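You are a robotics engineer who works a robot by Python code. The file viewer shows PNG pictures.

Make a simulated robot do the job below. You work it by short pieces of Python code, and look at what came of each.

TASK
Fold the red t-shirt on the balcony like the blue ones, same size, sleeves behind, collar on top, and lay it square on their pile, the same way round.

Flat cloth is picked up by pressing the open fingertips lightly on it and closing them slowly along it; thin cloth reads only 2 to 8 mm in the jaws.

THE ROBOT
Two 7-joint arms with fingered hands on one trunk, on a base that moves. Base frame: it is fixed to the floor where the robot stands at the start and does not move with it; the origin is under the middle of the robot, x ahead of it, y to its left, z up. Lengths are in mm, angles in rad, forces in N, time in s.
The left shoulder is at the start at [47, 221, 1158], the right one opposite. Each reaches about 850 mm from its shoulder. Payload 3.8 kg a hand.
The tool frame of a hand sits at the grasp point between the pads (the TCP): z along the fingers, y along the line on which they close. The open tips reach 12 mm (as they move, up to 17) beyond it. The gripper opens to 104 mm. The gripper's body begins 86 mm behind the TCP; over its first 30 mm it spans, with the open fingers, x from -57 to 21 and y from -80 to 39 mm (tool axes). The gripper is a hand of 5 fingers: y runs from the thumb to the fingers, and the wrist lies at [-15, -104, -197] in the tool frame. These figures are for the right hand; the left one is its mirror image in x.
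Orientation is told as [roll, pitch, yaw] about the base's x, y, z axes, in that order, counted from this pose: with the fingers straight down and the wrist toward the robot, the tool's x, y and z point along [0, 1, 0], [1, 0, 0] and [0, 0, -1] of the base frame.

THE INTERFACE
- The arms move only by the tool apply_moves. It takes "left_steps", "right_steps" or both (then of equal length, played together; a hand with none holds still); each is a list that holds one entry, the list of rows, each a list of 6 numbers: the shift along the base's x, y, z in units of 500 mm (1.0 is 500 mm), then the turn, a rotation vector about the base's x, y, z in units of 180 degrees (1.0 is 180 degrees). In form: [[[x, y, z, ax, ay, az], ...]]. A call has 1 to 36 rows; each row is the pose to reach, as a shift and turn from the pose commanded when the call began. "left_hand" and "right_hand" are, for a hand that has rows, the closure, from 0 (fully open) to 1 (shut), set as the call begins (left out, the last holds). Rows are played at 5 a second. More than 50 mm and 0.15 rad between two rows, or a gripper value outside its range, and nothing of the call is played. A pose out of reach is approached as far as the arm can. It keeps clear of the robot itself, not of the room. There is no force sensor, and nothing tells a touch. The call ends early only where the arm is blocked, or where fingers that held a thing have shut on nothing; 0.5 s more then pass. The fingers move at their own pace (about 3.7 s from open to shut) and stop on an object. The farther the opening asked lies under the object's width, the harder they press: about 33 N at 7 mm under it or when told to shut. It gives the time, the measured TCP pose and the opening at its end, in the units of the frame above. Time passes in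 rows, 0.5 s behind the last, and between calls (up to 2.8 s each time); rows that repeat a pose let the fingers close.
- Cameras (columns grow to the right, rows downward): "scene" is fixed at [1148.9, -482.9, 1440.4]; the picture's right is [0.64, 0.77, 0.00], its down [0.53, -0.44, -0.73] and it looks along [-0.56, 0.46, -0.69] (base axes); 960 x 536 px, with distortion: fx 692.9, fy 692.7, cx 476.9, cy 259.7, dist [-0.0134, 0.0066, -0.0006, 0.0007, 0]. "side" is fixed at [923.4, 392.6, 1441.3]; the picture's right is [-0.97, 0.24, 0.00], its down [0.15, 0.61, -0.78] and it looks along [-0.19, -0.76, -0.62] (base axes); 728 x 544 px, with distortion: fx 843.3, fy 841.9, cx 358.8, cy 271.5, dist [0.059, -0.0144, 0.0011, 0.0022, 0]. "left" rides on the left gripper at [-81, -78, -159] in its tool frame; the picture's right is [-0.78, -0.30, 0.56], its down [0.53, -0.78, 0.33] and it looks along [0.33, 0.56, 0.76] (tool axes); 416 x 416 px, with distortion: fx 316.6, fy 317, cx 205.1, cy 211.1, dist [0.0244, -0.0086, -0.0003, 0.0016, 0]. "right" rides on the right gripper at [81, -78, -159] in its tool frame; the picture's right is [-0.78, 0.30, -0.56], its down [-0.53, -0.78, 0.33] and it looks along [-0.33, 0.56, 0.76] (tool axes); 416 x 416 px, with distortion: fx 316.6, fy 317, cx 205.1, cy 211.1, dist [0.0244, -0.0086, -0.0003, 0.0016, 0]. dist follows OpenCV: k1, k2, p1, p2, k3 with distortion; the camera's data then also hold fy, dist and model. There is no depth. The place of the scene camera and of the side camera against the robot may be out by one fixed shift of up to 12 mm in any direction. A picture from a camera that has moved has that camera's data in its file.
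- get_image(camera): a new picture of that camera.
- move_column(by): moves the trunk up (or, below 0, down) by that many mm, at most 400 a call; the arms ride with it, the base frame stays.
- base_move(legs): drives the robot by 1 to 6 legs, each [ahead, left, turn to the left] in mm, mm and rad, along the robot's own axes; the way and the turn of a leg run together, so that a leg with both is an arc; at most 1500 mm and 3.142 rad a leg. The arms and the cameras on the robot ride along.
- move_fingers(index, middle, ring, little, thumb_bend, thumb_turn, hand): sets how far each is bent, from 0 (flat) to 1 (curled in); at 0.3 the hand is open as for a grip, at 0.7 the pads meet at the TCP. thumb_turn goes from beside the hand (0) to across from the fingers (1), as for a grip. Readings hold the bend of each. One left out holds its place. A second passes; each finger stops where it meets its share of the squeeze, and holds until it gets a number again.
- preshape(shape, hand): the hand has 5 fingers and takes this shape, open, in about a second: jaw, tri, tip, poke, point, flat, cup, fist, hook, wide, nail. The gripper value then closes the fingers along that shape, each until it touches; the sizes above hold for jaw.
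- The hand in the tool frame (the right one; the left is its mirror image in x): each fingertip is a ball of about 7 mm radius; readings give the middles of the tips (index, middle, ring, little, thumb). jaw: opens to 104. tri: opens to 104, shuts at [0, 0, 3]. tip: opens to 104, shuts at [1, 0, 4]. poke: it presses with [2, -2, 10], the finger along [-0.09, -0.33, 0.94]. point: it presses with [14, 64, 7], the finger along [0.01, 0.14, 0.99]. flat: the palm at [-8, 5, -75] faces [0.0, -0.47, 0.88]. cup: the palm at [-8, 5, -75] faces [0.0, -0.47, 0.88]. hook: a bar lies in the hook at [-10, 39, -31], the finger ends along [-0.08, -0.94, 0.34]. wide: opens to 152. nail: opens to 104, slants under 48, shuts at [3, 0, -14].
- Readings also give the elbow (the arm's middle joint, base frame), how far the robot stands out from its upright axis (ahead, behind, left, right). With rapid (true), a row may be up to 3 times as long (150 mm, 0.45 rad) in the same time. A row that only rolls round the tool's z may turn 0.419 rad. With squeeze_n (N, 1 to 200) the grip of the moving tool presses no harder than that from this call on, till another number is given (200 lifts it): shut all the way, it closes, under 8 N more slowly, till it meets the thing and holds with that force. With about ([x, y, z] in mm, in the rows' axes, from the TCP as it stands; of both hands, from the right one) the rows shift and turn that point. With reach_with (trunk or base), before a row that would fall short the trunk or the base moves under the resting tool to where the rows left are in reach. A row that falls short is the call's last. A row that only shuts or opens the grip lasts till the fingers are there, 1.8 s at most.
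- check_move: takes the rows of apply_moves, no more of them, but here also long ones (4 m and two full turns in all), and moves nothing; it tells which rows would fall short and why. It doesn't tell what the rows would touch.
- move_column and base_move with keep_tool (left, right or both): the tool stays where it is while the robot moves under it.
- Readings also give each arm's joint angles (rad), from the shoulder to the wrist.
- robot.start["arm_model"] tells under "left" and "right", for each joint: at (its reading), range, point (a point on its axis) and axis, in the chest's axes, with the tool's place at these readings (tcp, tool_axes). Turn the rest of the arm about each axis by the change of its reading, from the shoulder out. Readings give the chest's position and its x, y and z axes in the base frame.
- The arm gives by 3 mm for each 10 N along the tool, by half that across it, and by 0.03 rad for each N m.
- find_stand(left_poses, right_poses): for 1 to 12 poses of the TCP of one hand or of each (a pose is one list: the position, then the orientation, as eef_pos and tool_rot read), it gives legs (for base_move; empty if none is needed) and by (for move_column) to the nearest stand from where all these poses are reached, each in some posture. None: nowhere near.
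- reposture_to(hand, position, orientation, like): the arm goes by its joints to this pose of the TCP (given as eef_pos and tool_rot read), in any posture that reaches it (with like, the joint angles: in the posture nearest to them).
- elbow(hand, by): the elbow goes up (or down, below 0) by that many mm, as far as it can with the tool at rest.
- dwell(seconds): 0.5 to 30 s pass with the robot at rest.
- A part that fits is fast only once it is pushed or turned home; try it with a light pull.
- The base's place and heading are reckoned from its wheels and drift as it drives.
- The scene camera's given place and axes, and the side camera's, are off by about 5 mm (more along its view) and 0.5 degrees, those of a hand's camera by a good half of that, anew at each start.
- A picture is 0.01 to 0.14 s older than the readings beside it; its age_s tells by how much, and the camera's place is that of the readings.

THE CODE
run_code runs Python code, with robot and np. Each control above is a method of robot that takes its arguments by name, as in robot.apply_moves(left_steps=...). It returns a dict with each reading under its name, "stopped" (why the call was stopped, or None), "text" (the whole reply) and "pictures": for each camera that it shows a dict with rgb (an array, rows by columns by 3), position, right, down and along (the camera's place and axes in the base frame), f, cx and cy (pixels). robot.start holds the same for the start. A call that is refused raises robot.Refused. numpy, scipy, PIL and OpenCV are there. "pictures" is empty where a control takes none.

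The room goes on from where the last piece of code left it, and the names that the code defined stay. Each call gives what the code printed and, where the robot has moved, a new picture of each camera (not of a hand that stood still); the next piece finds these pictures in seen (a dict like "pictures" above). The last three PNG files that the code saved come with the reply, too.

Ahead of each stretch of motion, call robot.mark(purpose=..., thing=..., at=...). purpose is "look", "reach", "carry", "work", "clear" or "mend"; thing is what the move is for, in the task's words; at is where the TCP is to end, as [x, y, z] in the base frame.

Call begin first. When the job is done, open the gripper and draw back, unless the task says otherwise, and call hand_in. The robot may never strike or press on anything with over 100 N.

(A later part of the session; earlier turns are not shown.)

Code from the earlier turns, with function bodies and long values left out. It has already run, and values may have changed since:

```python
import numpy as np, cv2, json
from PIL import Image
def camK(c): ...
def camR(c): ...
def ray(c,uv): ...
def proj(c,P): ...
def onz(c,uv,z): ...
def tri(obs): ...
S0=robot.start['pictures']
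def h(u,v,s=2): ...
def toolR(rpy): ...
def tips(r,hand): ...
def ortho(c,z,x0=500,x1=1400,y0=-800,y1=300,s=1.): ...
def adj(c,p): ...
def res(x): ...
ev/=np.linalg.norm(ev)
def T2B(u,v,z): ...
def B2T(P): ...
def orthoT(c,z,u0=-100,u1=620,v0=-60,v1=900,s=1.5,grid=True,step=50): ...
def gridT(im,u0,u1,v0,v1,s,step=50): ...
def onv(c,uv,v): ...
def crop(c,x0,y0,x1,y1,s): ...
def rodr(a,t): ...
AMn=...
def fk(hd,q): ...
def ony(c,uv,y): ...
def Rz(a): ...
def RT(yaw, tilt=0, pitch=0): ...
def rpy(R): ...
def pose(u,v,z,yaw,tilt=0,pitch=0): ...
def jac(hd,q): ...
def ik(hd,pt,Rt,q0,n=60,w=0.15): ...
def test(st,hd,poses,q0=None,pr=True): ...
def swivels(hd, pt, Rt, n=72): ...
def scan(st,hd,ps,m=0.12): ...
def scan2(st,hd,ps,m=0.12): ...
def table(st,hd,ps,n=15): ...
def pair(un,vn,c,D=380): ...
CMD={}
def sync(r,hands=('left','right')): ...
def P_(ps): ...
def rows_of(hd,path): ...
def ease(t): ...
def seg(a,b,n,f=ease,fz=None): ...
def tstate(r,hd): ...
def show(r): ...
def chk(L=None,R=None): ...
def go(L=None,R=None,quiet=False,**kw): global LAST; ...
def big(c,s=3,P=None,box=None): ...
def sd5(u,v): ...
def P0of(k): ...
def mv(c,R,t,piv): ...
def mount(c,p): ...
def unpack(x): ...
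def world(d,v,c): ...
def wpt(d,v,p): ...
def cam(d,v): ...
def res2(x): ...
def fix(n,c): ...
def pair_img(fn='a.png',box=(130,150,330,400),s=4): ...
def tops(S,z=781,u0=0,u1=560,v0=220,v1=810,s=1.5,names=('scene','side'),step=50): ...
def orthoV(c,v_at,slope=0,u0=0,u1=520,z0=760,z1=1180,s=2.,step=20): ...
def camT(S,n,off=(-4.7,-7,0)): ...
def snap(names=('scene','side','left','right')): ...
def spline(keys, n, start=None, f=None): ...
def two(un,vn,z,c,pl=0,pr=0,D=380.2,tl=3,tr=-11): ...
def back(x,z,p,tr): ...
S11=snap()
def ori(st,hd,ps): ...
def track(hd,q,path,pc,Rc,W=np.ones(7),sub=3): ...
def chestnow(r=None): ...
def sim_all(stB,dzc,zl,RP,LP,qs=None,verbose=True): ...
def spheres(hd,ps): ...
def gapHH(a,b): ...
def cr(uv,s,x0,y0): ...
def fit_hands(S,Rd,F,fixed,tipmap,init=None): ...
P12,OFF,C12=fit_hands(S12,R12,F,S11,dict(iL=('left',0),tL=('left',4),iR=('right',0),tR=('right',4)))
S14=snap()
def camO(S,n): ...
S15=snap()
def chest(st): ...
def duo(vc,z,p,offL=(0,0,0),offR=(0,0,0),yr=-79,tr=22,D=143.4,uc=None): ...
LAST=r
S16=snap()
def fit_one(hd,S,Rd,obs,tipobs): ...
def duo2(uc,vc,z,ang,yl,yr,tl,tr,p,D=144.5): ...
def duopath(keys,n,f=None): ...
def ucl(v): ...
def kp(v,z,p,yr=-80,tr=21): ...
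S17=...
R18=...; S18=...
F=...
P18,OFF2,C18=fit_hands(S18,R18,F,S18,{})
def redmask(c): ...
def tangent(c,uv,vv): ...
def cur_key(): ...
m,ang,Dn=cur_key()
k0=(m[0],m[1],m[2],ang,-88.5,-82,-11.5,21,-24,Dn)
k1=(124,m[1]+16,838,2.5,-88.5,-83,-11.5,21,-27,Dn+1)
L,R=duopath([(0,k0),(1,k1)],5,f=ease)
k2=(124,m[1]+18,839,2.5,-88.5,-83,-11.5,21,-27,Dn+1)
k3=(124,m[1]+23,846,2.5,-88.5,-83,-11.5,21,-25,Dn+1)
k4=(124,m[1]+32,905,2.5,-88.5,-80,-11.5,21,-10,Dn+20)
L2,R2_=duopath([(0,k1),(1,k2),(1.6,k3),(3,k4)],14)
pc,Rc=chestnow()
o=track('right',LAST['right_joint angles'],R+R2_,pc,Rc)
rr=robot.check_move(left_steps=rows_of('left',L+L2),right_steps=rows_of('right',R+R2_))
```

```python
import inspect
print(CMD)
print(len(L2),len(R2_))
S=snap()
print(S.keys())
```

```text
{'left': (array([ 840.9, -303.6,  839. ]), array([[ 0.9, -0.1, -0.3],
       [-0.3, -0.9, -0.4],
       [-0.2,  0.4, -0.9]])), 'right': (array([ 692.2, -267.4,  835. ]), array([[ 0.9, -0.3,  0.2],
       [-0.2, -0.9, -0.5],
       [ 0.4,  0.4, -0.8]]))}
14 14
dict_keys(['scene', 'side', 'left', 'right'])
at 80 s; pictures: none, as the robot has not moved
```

```python
from PIL import Image
for n in ['scene','side']:
    Image.fromarray(big(S[n],2)).save(f'/tmp/a_{n}.png')
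Image.fromarray(np.hstack([big(S['left'],2),big(S['right'],2)])).save('/tmp/a_h.png')
for a,b in zip(L2,R2_): print(np.round(B2T(a[0]),1),np.round(B2T(b[0]),1))
```

```text
[204.  329.4 839. ] [ 51.1 321.1 835. ]
[204.  329.7 839.2] [ 51.1 321.4 835.2]
[204.  330.2 839.4] [ 51.1 321.9 835.4]
[204.  330.8 839.7] [ 51.1 322.5 835.7]
[204.  331.6 840.3] [ 51.1 323.3 836.3]
[204.  333.3 842.2] [ 51.1 325.1 838.2]
[204.  335.4 845.3] [ 51.1 327.2 841.3]
[204.1 337.1 849.2] [ 51.  328.8 845.2]
[204.6 338.7 854.7] [ 50.5 330.3 850.7]
[205.7 340.2 862. ] [ 49.4 331.8 858. ]
[207.1 341.7 870.9] [ 48.  333.1 866.9]
[209.  343.1 881.2] [ 46.1 334.4 877.2]
[211.1 344.4 893. ] [ 44.  335.5 889. ]
[213.5 345.7 906. ] [ 41.6 336.6 902. ]
at 80 s; pictures: a_scene.png, a_side.png, a_h.png
```

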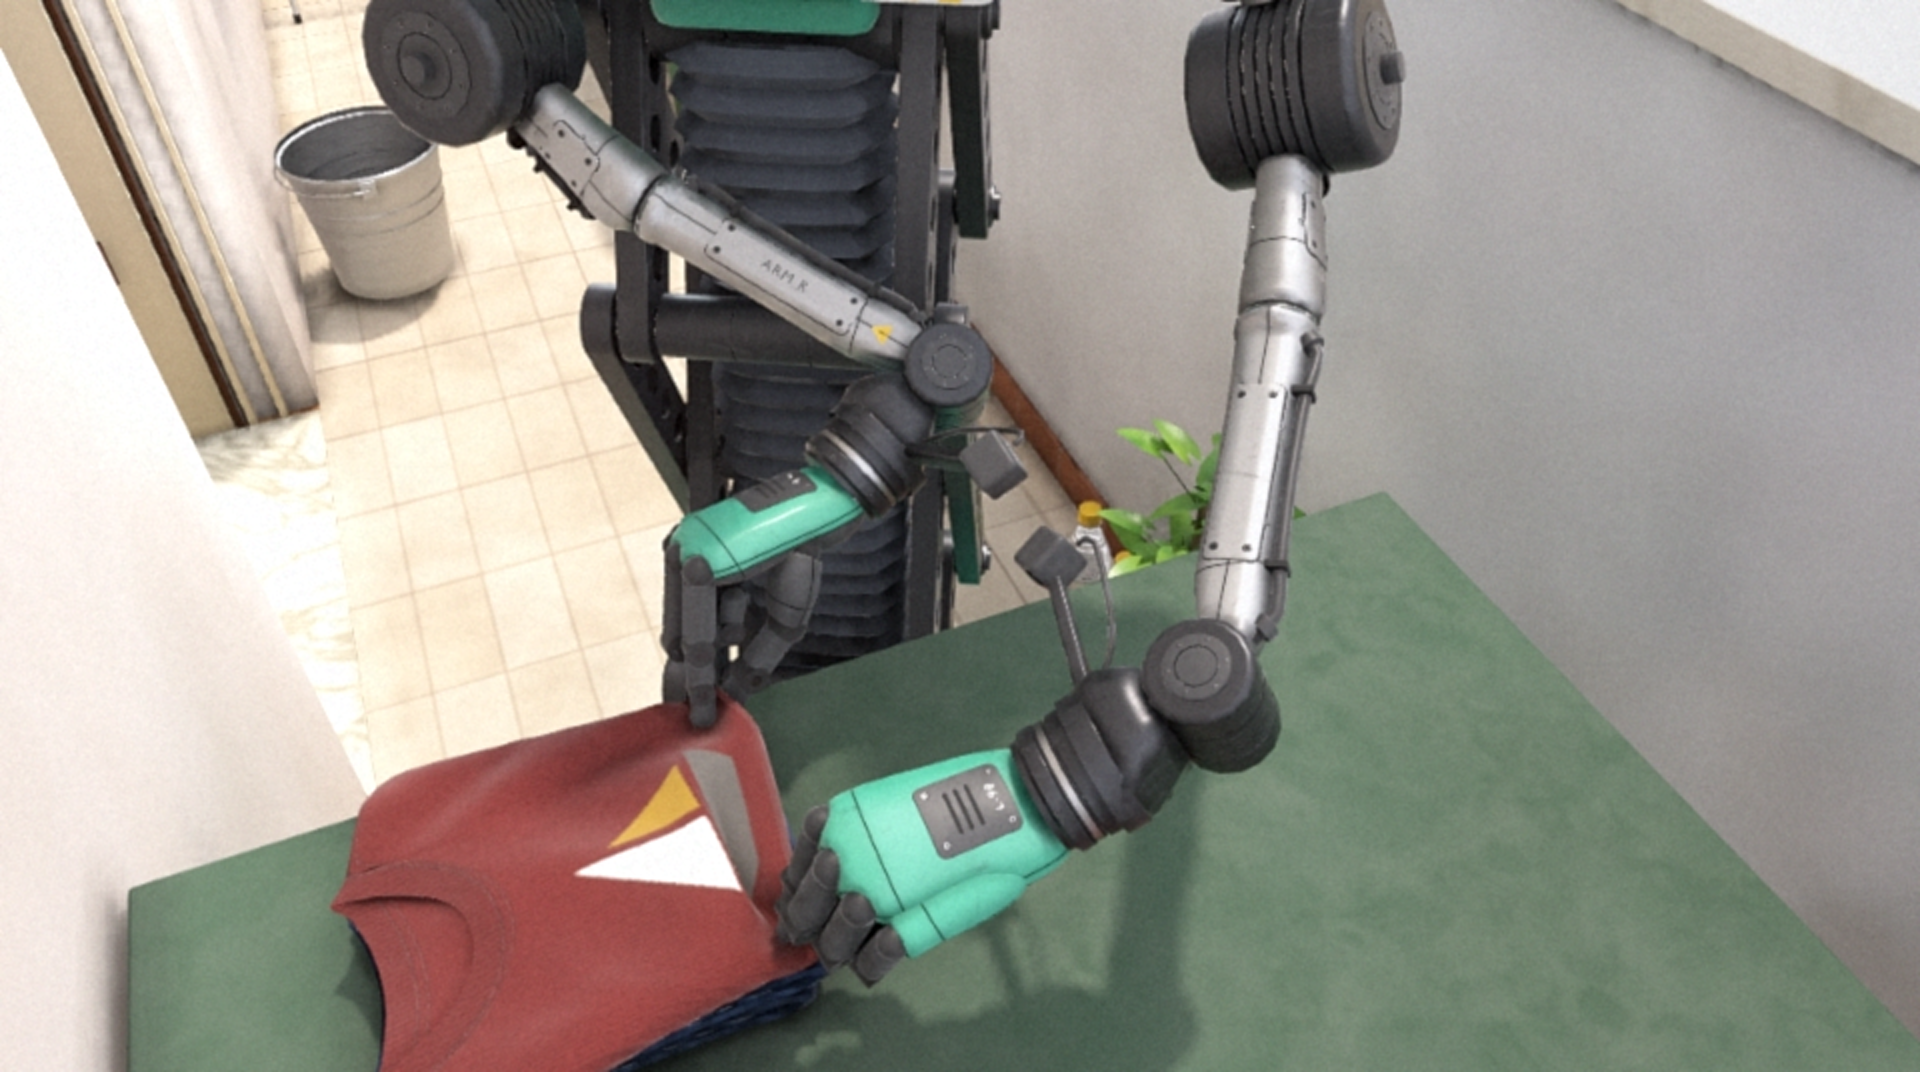

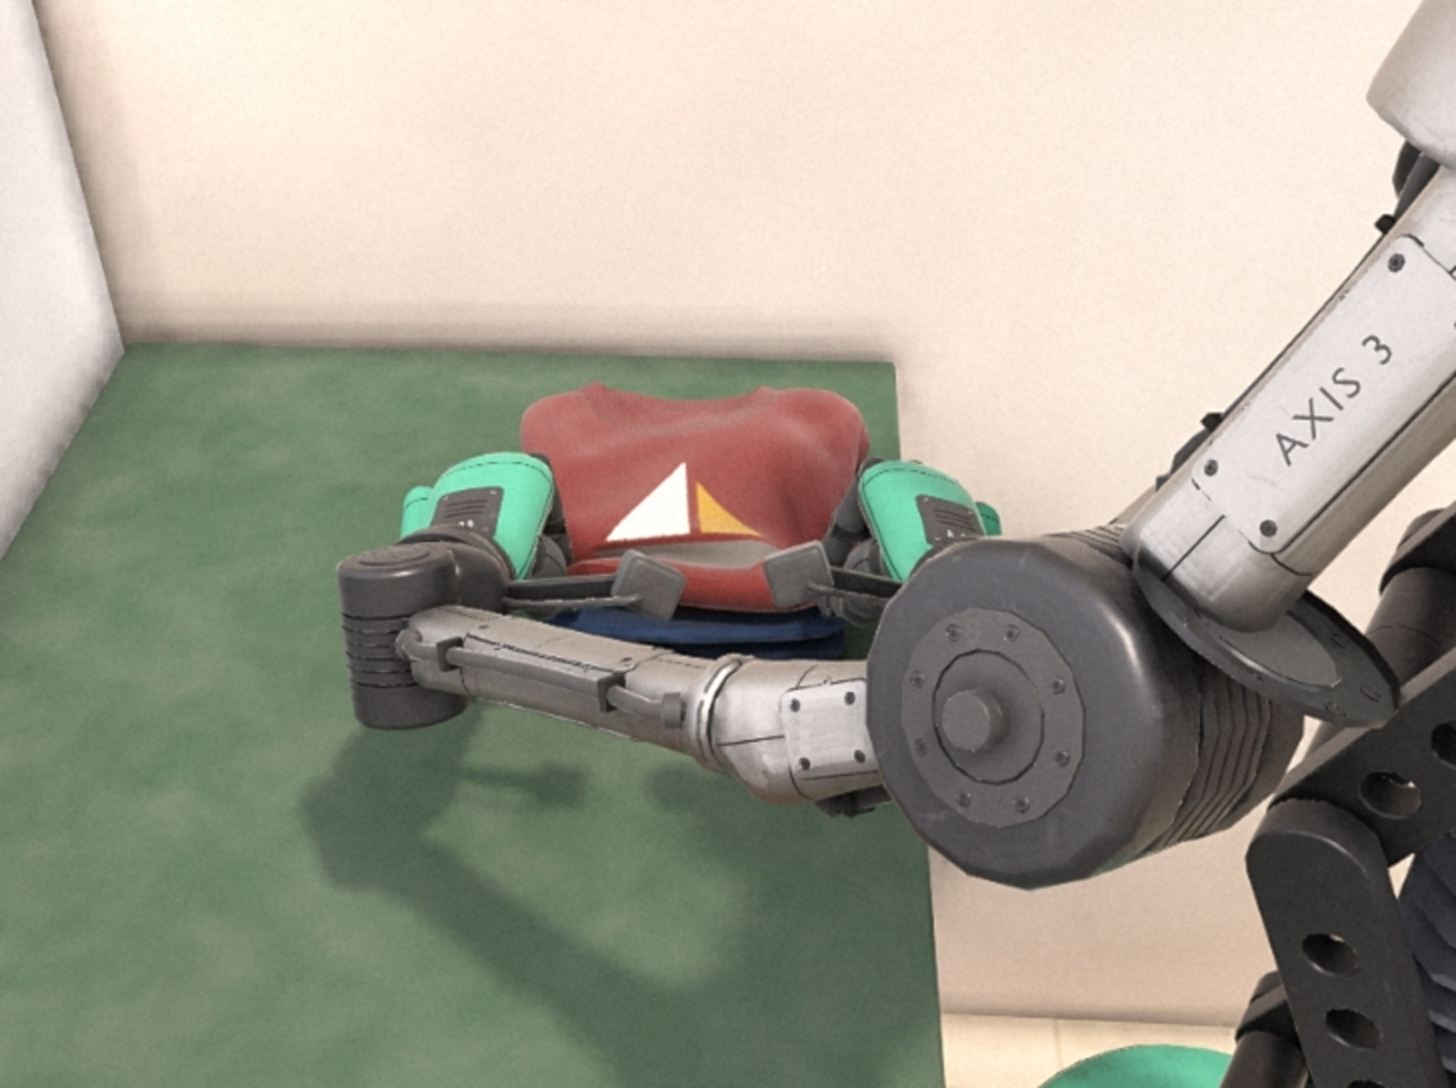

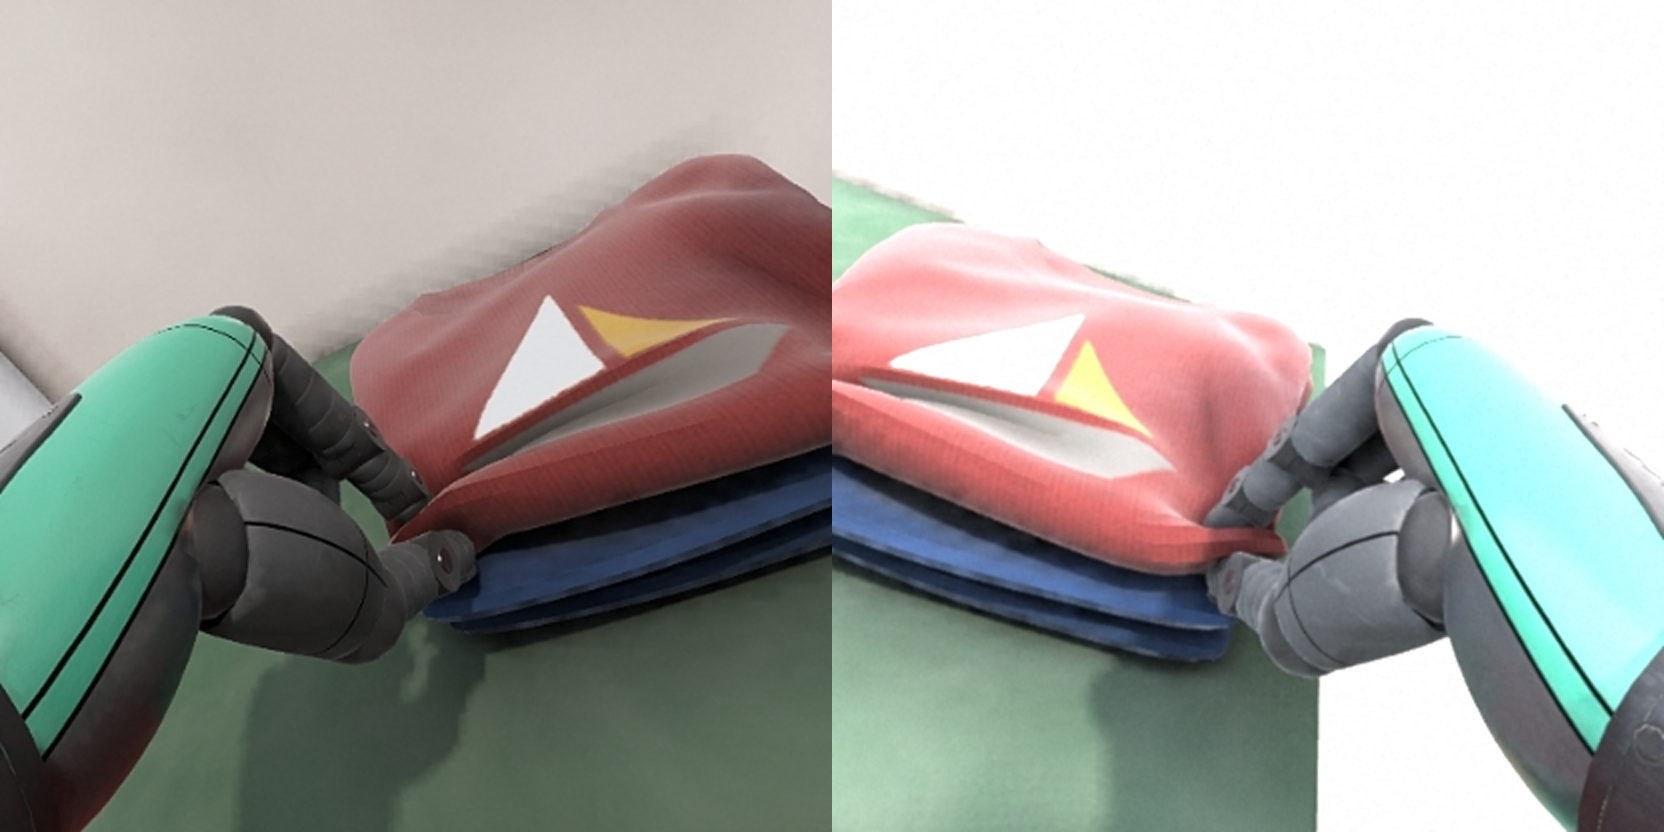

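```python
robot.mark(purpose='clear',thing='red t-shirt',at=[float(x) for x in L2[-1][0]])
r=go(L2,R2_,left_hand=0.72,right_hand=0.72)
S=snap(); S_rel=S
for n in ['scene','side']:
    Image.fromarray(big(S[n],2)).save(f'/tmp/a_{n}.png')
Image.fromarray(np.hstack([big(S['left'],2),big(S['right'],2)])).save('/tmp/a_h.png')
```

```text
t 83.8 stopped None chest [422.6, -12.1, 1365.5]
  left [213.3 346.5 906.6] [-88.4 -11.5 -10.2] cmd [213.5 345.7 906. ] gap 29.2 elbow [37.0, 720.0, 1138.0] q [0.41, 0.55, -0.6, 1.35, 1.42, -0.97, -0.87]
     tips [[0.5, 21.0, 4.5], [7.3, -4.1, -46.4], [24.3, -6.9, -55.6], [36.2, -9.2, -62.2], [-0.8, -21.8, 3.6]] z [905.8 949.2 954.2 957.8 899.5]
  right [ 41.2 337.6 902. ] [-80.  21. -10.] cmd [ 41.6 336.6 902. ] gap 30.2 elbow [-286.0, 222.0, 1085.0] q [0.27, 0.14, -1.35, 1.66, -0.56, -1.84, 2.26]
     tips [[0.2, 21.5, 3.6], [-9.2, -4.0, -47.1], [-24.8, -7.2, -55.9], [-36.8, -8.3, -62.1], [0.2, -23.3, 2.9]] z [902.2 941.4 943.3 944.6 895.6]
at 84 s; pictures: scene, right, left, side, a_scene.png, a_side.png, a_h.png
```

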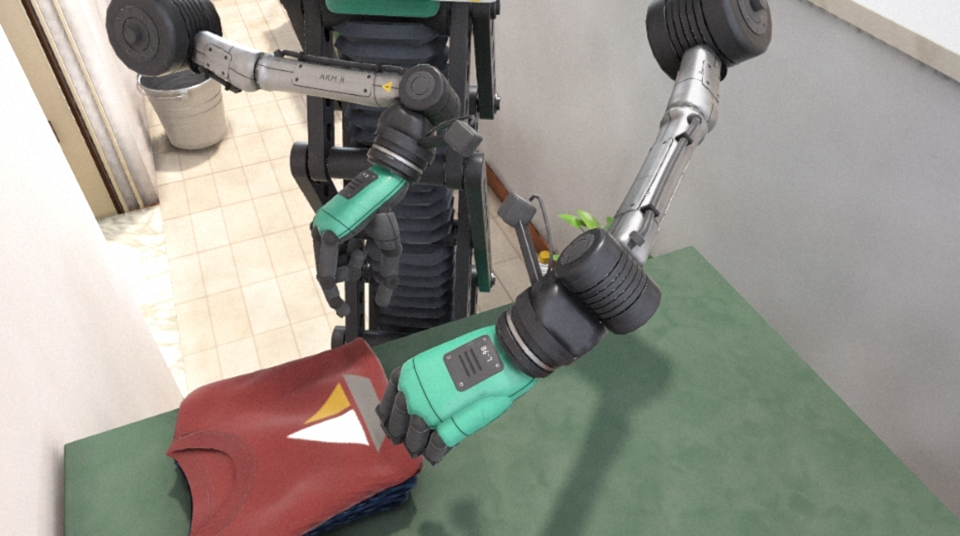

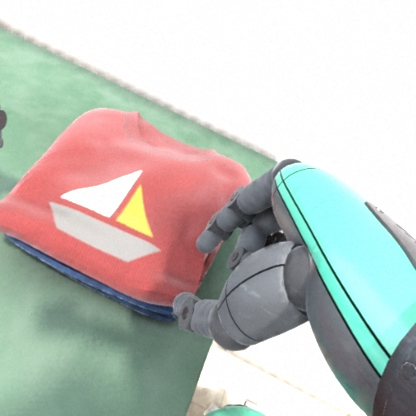

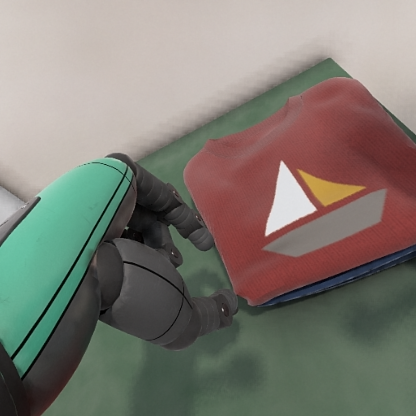

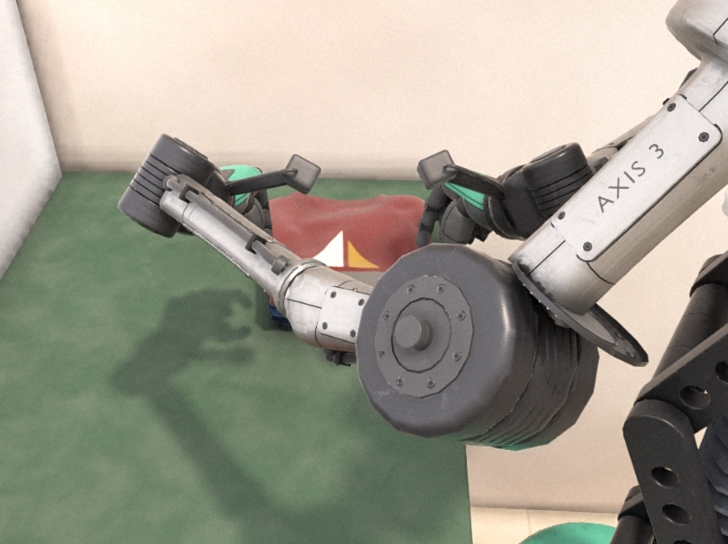

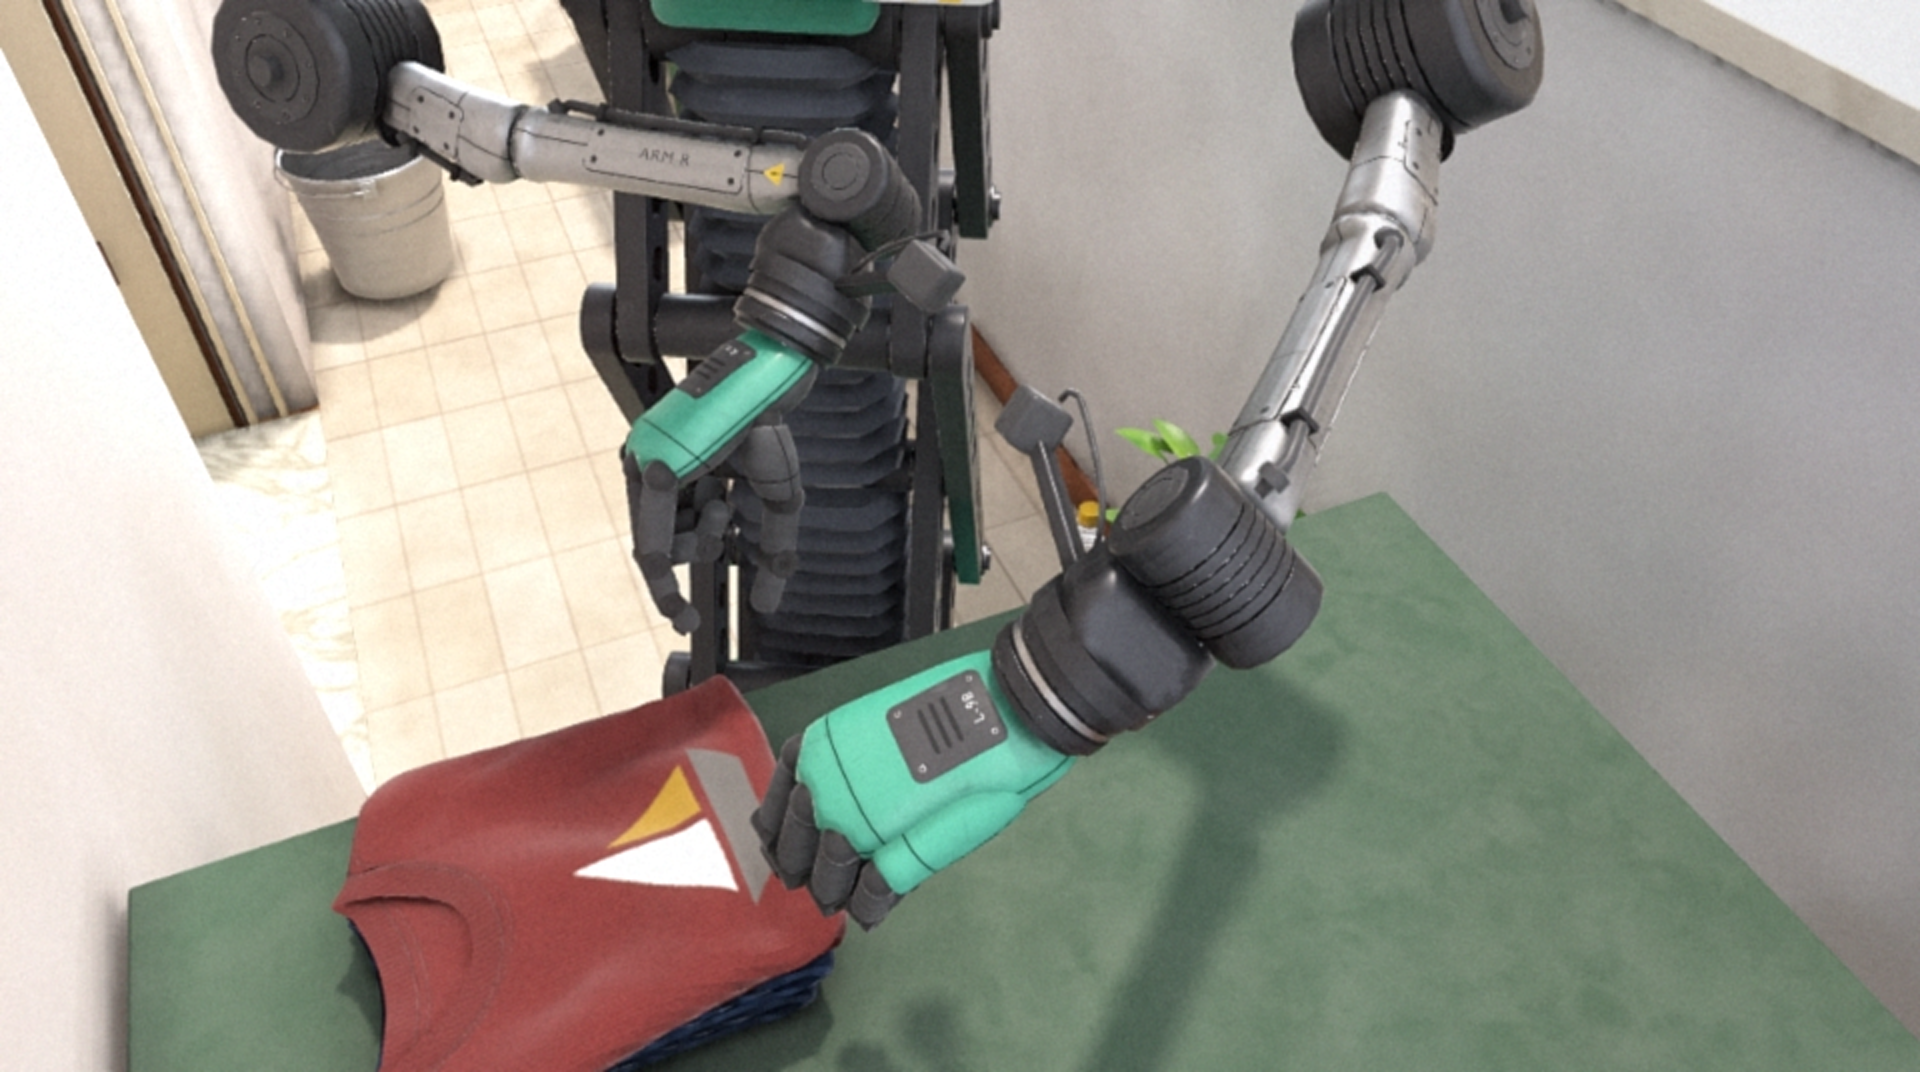

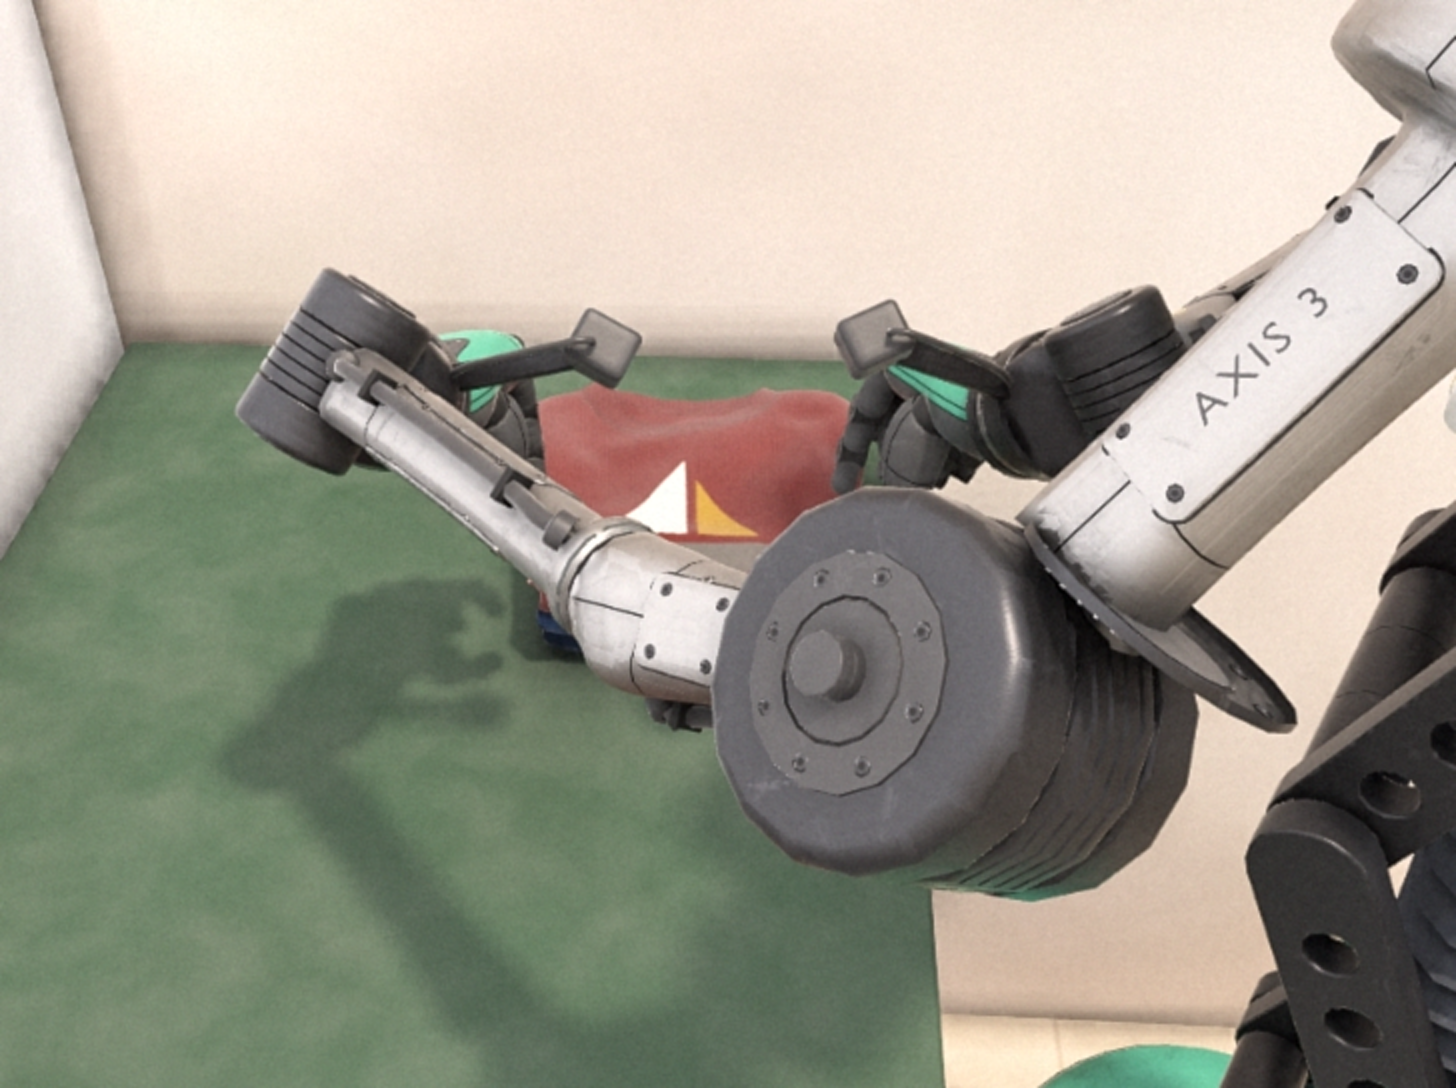

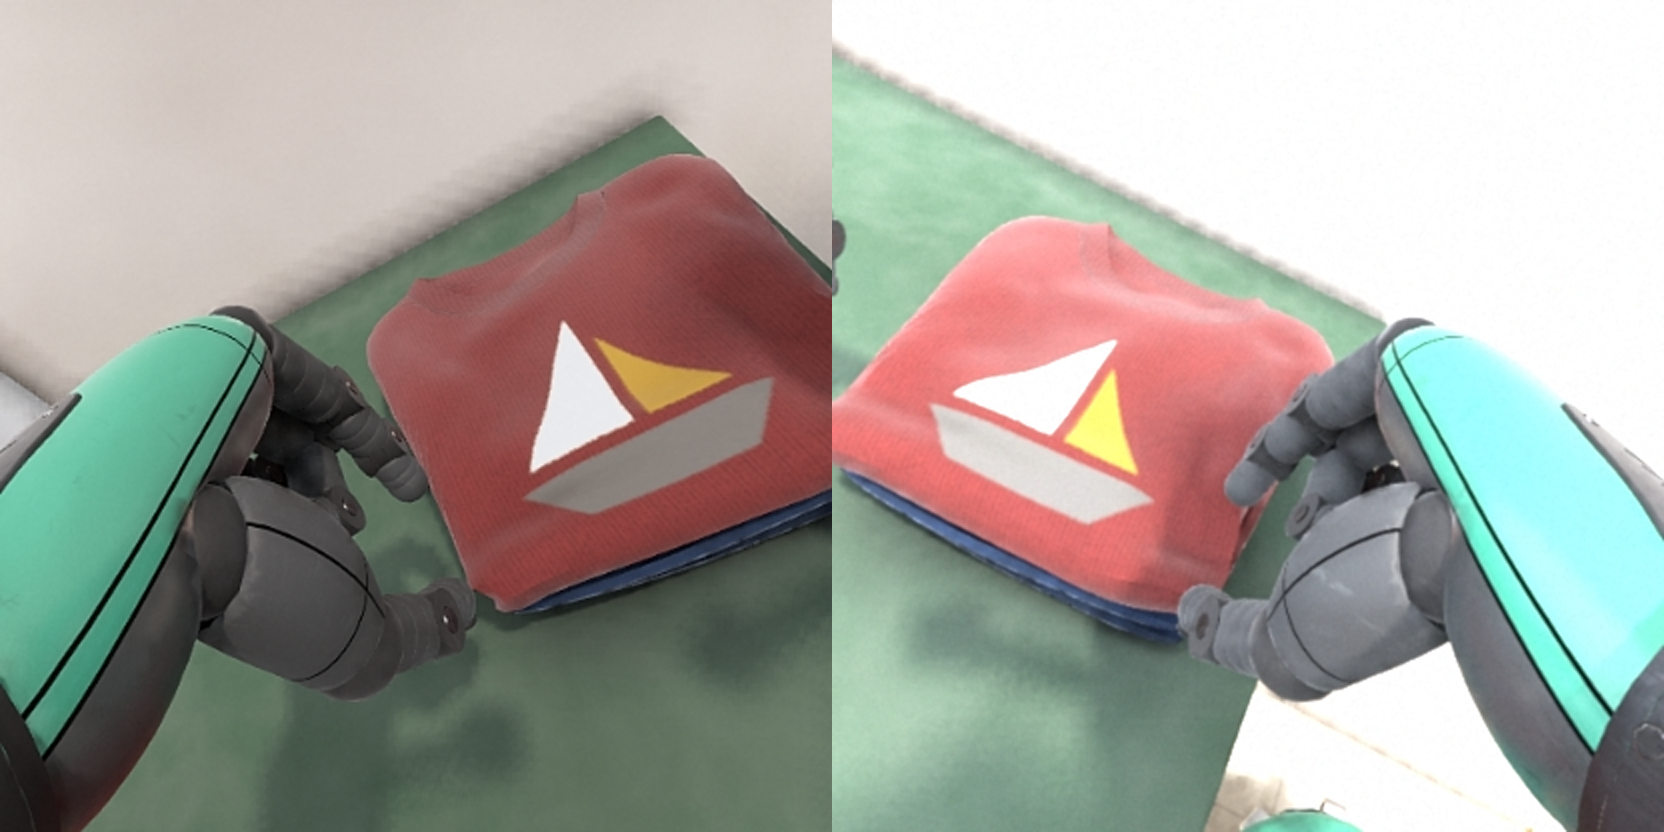

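```python
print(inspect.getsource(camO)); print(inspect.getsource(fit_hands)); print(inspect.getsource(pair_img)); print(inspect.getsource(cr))
print(OFF)
print({h:AMn[h]['rng'] for h in AMn})
ims=[]
for n in ['scene','left','right']:
    c=camO(S,n) if n in('left','right') else fix(n,S[n])
    ims.append(orthoT(c,836,-10,290,60,380,s=2,step=25))
Image.fromarray(np.hstack(ims)).save('/tmp/o.png')
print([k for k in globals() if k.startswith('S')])
```

```text
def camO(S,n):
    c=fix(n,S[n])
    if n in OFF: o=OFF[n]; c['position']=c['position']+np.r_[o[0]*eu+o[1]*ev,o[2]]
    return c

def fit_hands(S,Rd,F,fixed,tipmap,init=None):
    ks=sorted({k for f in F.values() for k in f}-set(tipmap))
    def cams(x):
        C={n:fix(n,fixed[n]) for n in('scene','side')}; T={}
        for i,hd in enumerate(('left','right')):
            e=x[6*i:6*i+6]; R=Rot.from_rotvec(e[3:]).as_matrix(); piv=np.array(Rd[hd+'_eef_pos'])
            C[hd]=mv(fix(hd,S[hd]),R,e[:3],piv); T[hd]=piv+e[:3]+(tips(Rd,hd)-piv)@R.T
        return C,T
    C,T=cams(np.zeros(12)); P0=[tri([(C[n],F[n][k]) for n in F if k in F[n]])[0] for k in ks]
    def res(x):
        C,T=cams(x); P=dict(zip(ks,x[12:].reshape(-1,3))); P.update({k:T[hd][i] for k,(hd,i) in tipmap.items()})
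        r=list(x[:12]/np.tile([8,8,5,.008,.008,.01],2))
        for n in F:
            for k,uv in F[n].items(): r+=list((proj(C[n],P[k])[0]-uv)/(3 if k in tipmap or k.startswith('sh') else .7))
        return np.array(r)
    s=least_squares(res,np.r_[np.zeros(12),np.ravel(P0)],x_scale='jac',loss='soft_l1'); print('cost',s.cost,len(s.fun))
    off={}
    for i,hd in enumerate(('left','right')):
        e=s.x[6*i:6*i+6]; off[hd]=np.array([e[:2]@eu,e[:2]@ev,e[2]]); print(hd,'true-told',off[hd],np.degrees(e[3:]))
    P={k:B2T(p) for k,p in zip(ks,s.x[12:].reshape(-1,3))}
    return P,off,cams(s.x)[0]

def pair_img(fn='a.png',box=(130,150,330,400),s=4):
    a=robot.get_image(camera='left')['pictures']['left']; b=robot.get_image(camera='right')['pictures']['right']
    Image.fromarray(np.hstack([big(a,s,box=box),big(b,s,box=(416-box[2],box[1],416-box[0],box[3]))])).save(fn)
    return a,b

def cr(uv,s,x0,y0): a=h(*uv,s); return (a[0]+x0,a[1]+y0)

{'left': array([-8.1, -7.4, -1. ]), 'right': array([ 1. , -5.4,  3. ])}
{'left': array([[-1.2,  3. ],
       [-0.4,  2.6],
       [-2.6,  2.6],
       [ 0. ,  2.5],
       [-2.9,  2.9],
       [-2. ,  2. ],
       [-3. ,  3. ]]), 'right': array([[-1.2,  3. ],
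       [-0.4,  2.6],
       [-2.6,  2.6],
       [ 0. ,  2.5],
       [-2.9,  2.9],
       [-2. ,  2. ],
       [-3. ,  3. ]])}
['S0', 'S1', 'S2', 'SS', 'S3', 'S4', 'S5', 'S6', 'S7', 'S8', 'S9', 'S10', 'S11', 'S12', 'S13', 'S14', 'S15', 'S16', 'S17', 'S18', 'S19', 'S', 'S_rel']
at 84 s; pictures: o.png
```

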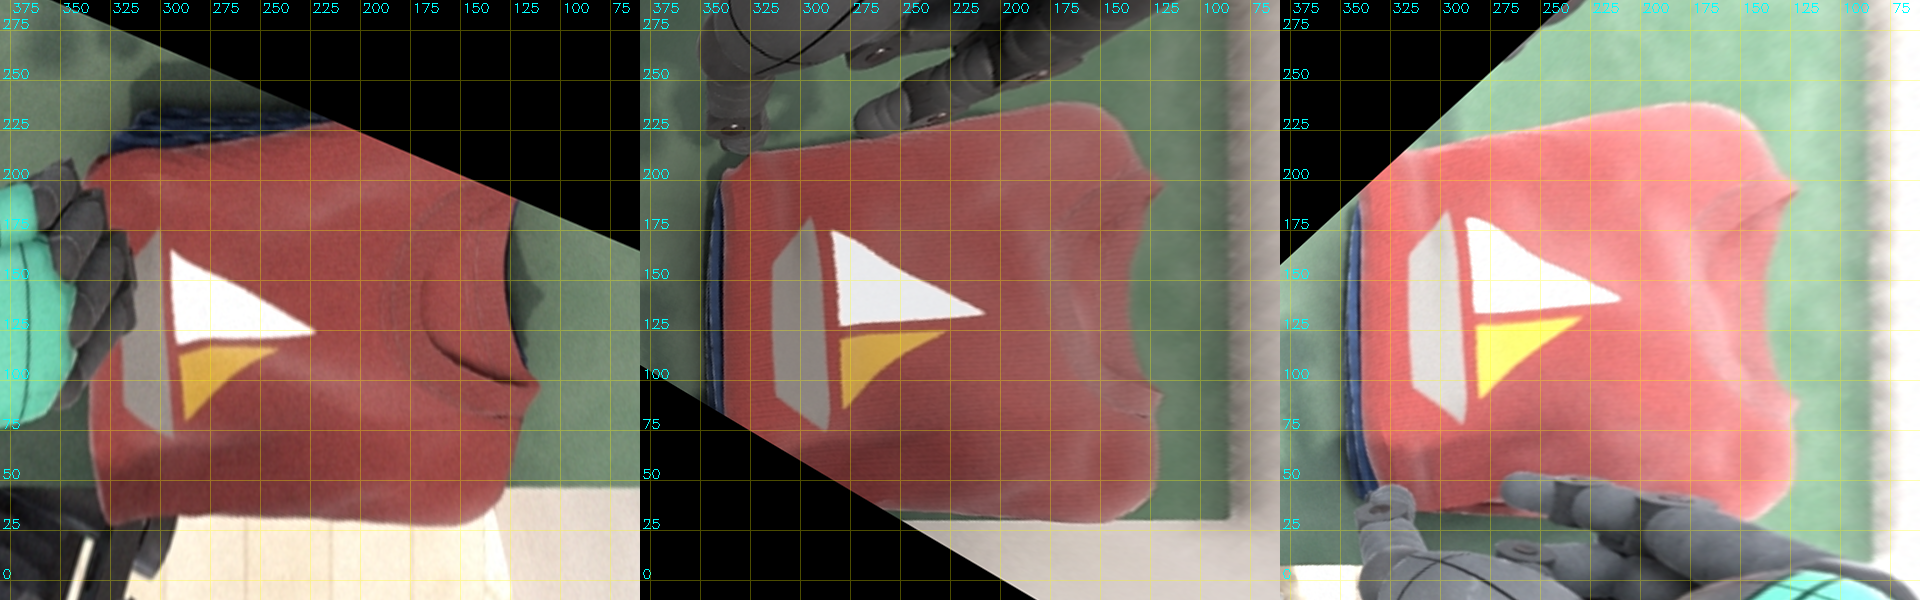

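```python
import time
class Sim2:
    def __init__(s,Lg=18,mu=.8,muf=1.,W=210,fl=143,hs=6.,t=6.):
        s.Lg,s.mu,s.muf,s.h,s.t=Lg,mu,muf,hs,t; a=W/2-8
        P=[(a-fl+8,9.2),(0,9.2),(45,9.2),(65,3.2),(a,3.2)]+[(a+8*np.sin(q),11.2-8*np.cos(q)) for q in np.linspace(.3,np.pi,8)]
        P+=[(60,16),(-60,16)]+[(-a-8*np.sin(q),11.2+8*np.cos(q)) for q in np.linspace(0,np.pi,9)]+[(-a+fl-8,3.1)]
        P=np.array(P); d=np.r_[0,np.cumsum(np.linalg.norm(np.diff(P,axis=0),axis=1))]; n=int(round(d[-1]/hs)); s.h=d[-1]/n
        q=np.linspace(0,d[-1],n+1); s.x=np.interp(q,d,P[:,0])+1j*np.interp(q,d,P[:,1]); s.v=np.zeros(n+1,complex); s.n=n+1
        s.m=s.h/9810; s.dt=4e-4; s.hist=np.zeros(2*s.n); s.hp={}; s.k=0
    def caps(s,key,a,b,r,vel,mu,F):
        e=b-a; u=np.clip(((s.x-a)*np.conj(e)).real/abs(e)**2,0,1); d=s.x-a-u*e; L=np.abs(d)+1e-9; pen=np.maximum(r+s.t/2-L,0); nn=d/L; tt=nn*1j
        N=250*pen; hp=s.hp.setdefault(key,np.zeros(s.n)); hp+=((s.v-vel)*np.conj(tt)).real*s.dt*150; np.clip(hp,-mu*N,mu*N,out=hp); F+=N*nn-hp*tt
    def run(s,T,push=None):
        ns=int(T/s.dt); prev=push(0) if push else []
        for it in range(ns):
            x=s.x; e=np.diff(x); L=np.abs(e); tn=e/L; F=np.full(s.n,-1j*s.h)
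            f=3500/s.h*(L-s.h)*tn; M=s.Lg**3/s.h*np.angle(tn[1:]*np.conj(tn[:-1])); M=np.r_[0,M,0]
            f=f+(M[:-1]-M[1:])*1j*tn/L; F[:-1]+=f; F[1:]-=f
            if s.k%40==0:
                D=np.abs(x[:,None]-(x[1:]+x[:-1])[None]/2); I,J=np.nonzero(D<s.t+s.h/2+4); ok=(J-I>1)|(I-J>2); s.I,s.J=I[ok],J[ok]
            I,J=s.I,s.J; u=np.clip(((x[I]-x[J])*np.conj(tn[J])).real/L[J],0,1); d=x[I]-x[J]-u*e[J]; D=np.abs(d); c=np.nonzero(D<s.t)[0]
            ti=np.r_[tn,tn[-1]]; key=2*I[c]+((d[c]*np.conj(ti[I[c]])).imag>0); o=np.argsort(D[c]); key,ix=np.unique(key[o],return_index=True); c=c[o][ix]
            I,J,u,nn=I[c],J[c],u[c],d[c]/D[c]; N=120*(s.t-D[c]); tt=nn*1j
            hh=np.clip(s.hist[key]+((s.v[I]-(1-u)*s.v[J]-u*s.v[J+1])*np.conj(tt)).real*s.dt*80,-s.mu*N,s.mu*N); s.hist[:]=0; s.hist[key]=hh
            g=N*nn-hh*tt; np.add.at(F,np.r_[I,J,J+1],np.r_[g,-(1-u)*g,-u*g])
            s.caps('b',-80.5-7.5j,80.5-7.5j,7.5,0,s.mu,F); 
            if push:
                cur=push((it+1)/ns)
                for i,(p,q) in enumerate(zip(cur,prev)): s.caps(i,p[0],p[1],7,(p[0]-q[0])/s.dt,s.muf,F)
                prev=cur
            dv=np.diff(s.v)*.03; F[:-1]+=dv; F[1:]-=dv
            s.v=(s.v+F/s.m*s.dt)*(1-18*s.dt); s.x=x+s.v*s.dt; s.k+=1
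    def wh(s): return round(np.ptp(s.x.real)+s.t,1),round(s.x.imag.max()+s.t/2,1)
    def img(s,caps=(),txt=''):
        im=np.full((130,300,3),255,np.uint8); f=lambda z:(int(150+z.real),int(105-z.imag))
        cv2.line(im,f(-80.5-7.5j),f(80.5-7.5j),(200,150,150),15)
        for p in caps: cv2.line(im,f(p[0]),f(p[1]),(90,90,90),14)
        cv2.polylines(im,[np.array([f(z) for z in s.x])],False,(200,0,0),2,cv2.LINE_AA); cv2.putText(im,txt+str(tuple(float(a) for a in s.wh())),(2,12),0,.4,(0,0,0)); return im
def pushers(x0,z0,x1,z1,lean=0):
    dr=60*np.exp(1j*np.radians(90+lean))
    def f(a):
        p=x0+(x1-x0)*a+1j*(z0+(z1-z0)*a); return [(p,p+dr),(-np.conj(p),-np.conj(p+dr))]
    return f
import copy
t0=time.time(); rowsI=[]
for Lg,mu in [(13,.8),(20,.8)]:
    s0=Sim2(Lg,mu); s0.run(.5); row=[s0.img(txt=f'Lg{Lg} mu{mu} ')]
    for xe in (80,65):
        s=copy.deepcopy(s0); p=pushers(115,7,xe,9); s.run(1.,p); row.append(s.img(p(1)))
        s.run(.8,pushers(xe,9,120,12)); s.run(.2); row.append(s.img())
    rowsI.append(np.hstack(row))
Image.fromarray(np.vstack(rowsI)).save('/tmp/sim.png'); print(time.time()-t0)
```

```text
3.8532345294952393
at 84 s; pictures: sim.png
```

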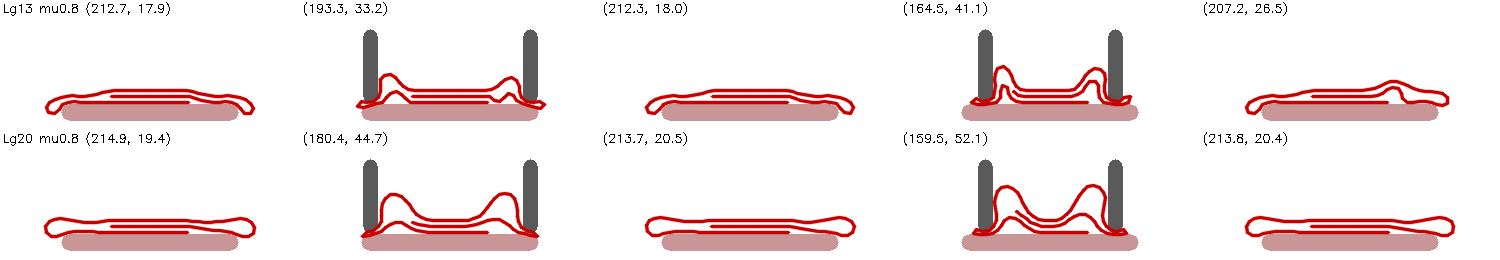

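```python
names=['S%d'%i for i in range(20)]
def th(Sx,n):
    try:
        im=Sx[n]['rgb']; return cv2.resize(im,(384,int(384*im.shape[0]/im.shape[1])))
    except Exception as e: return None
tiles=[]
for k in names:
    Sx=globals()[k]
    try: im=th(Sx,'scene')
    except: im=None
    if im is None: im=np.zeros((214,384,3),np.uint8)
    im=im.copy(); cv2.putText(im,k,(5,20),0,.7,(255,0,0),2); tiles.append(im[:214])
Image.fromarray(np.vstack([np.hstack(tiles[i:i+5]) for i in range(0,20,5)])).save('/tmp/hist.png')
```

```text
at 84 s; pictures: hist.png
```

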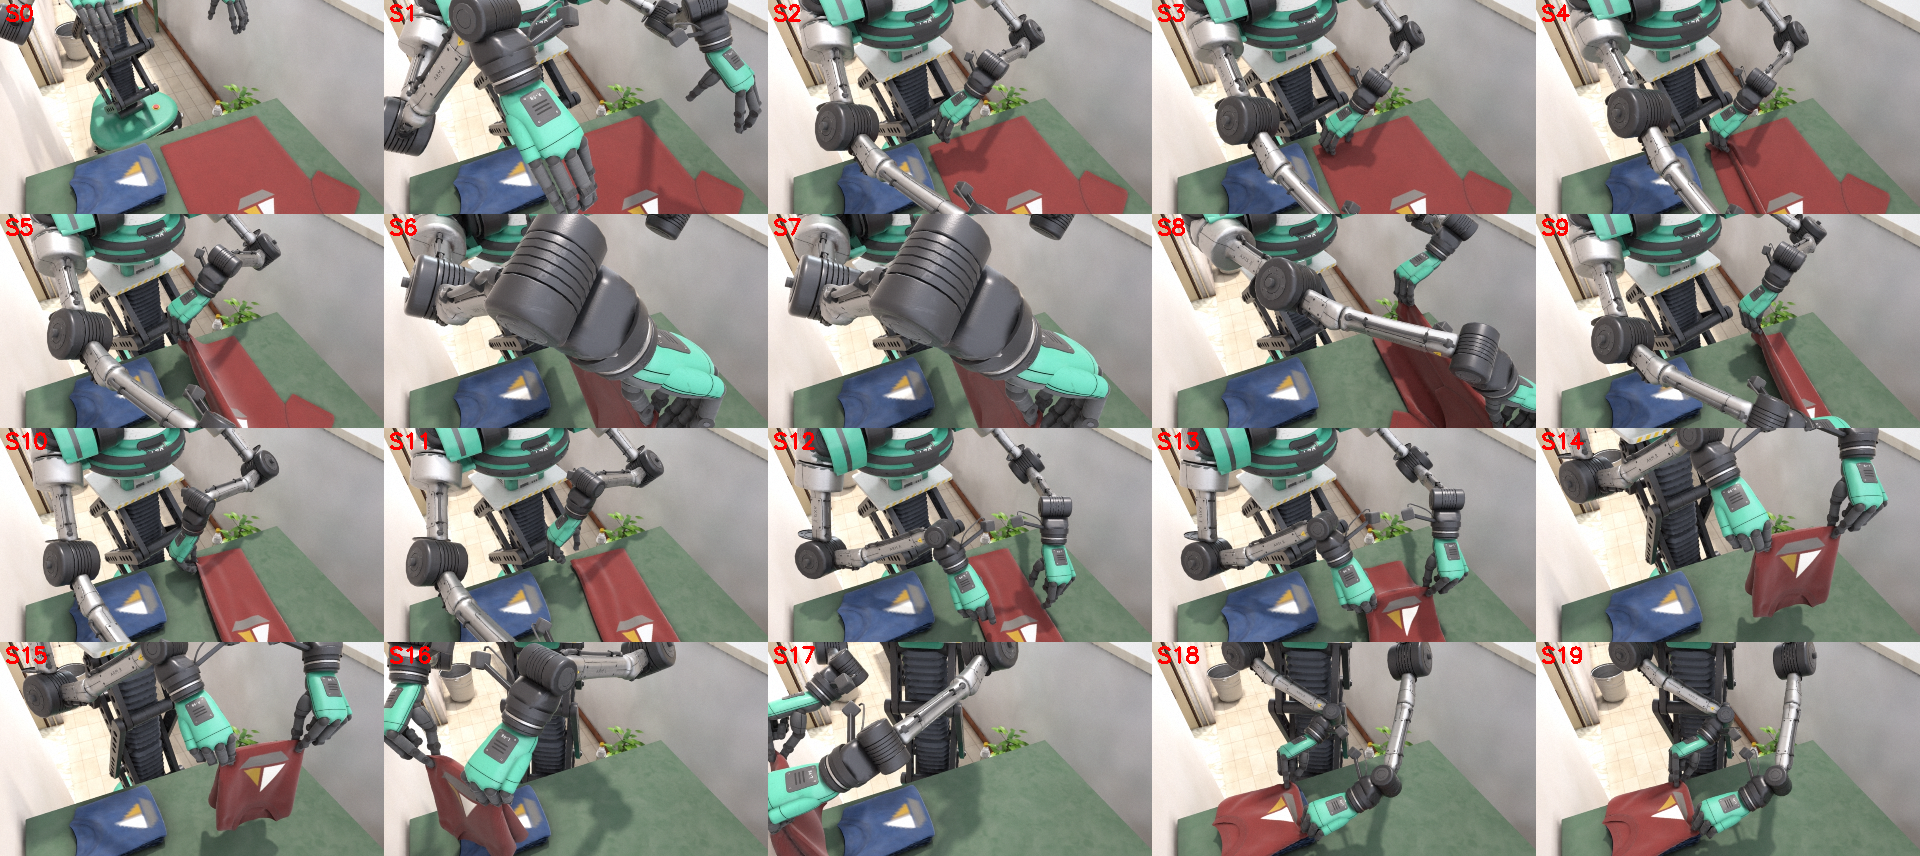

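```python
a=big(S11['scene'],3,box=(440,280,800,536)); b=big(S15['scene'],3,box=(480,220,820,476))
Image.fromarray(np.hstack([a,b])).save('/tmp/h1.png')
Image.fromarray(np.vstack([np.hstack([S0['side']['rgb'],S11['side']['rgb']]),np.hstack([S14['side']['rgb'],S17['side']['rgb']])])).save('/tmp/h2.png')
Image.fromarray(np.vstack([np.hstack([globals()[k][n]['rgb'] for k in ('S5','S11','S15','S17')]) for n in('left','right')])).save('/tmp/h3.png')
```

```text
at 84 s; pictures: h2.png, h3.png
```

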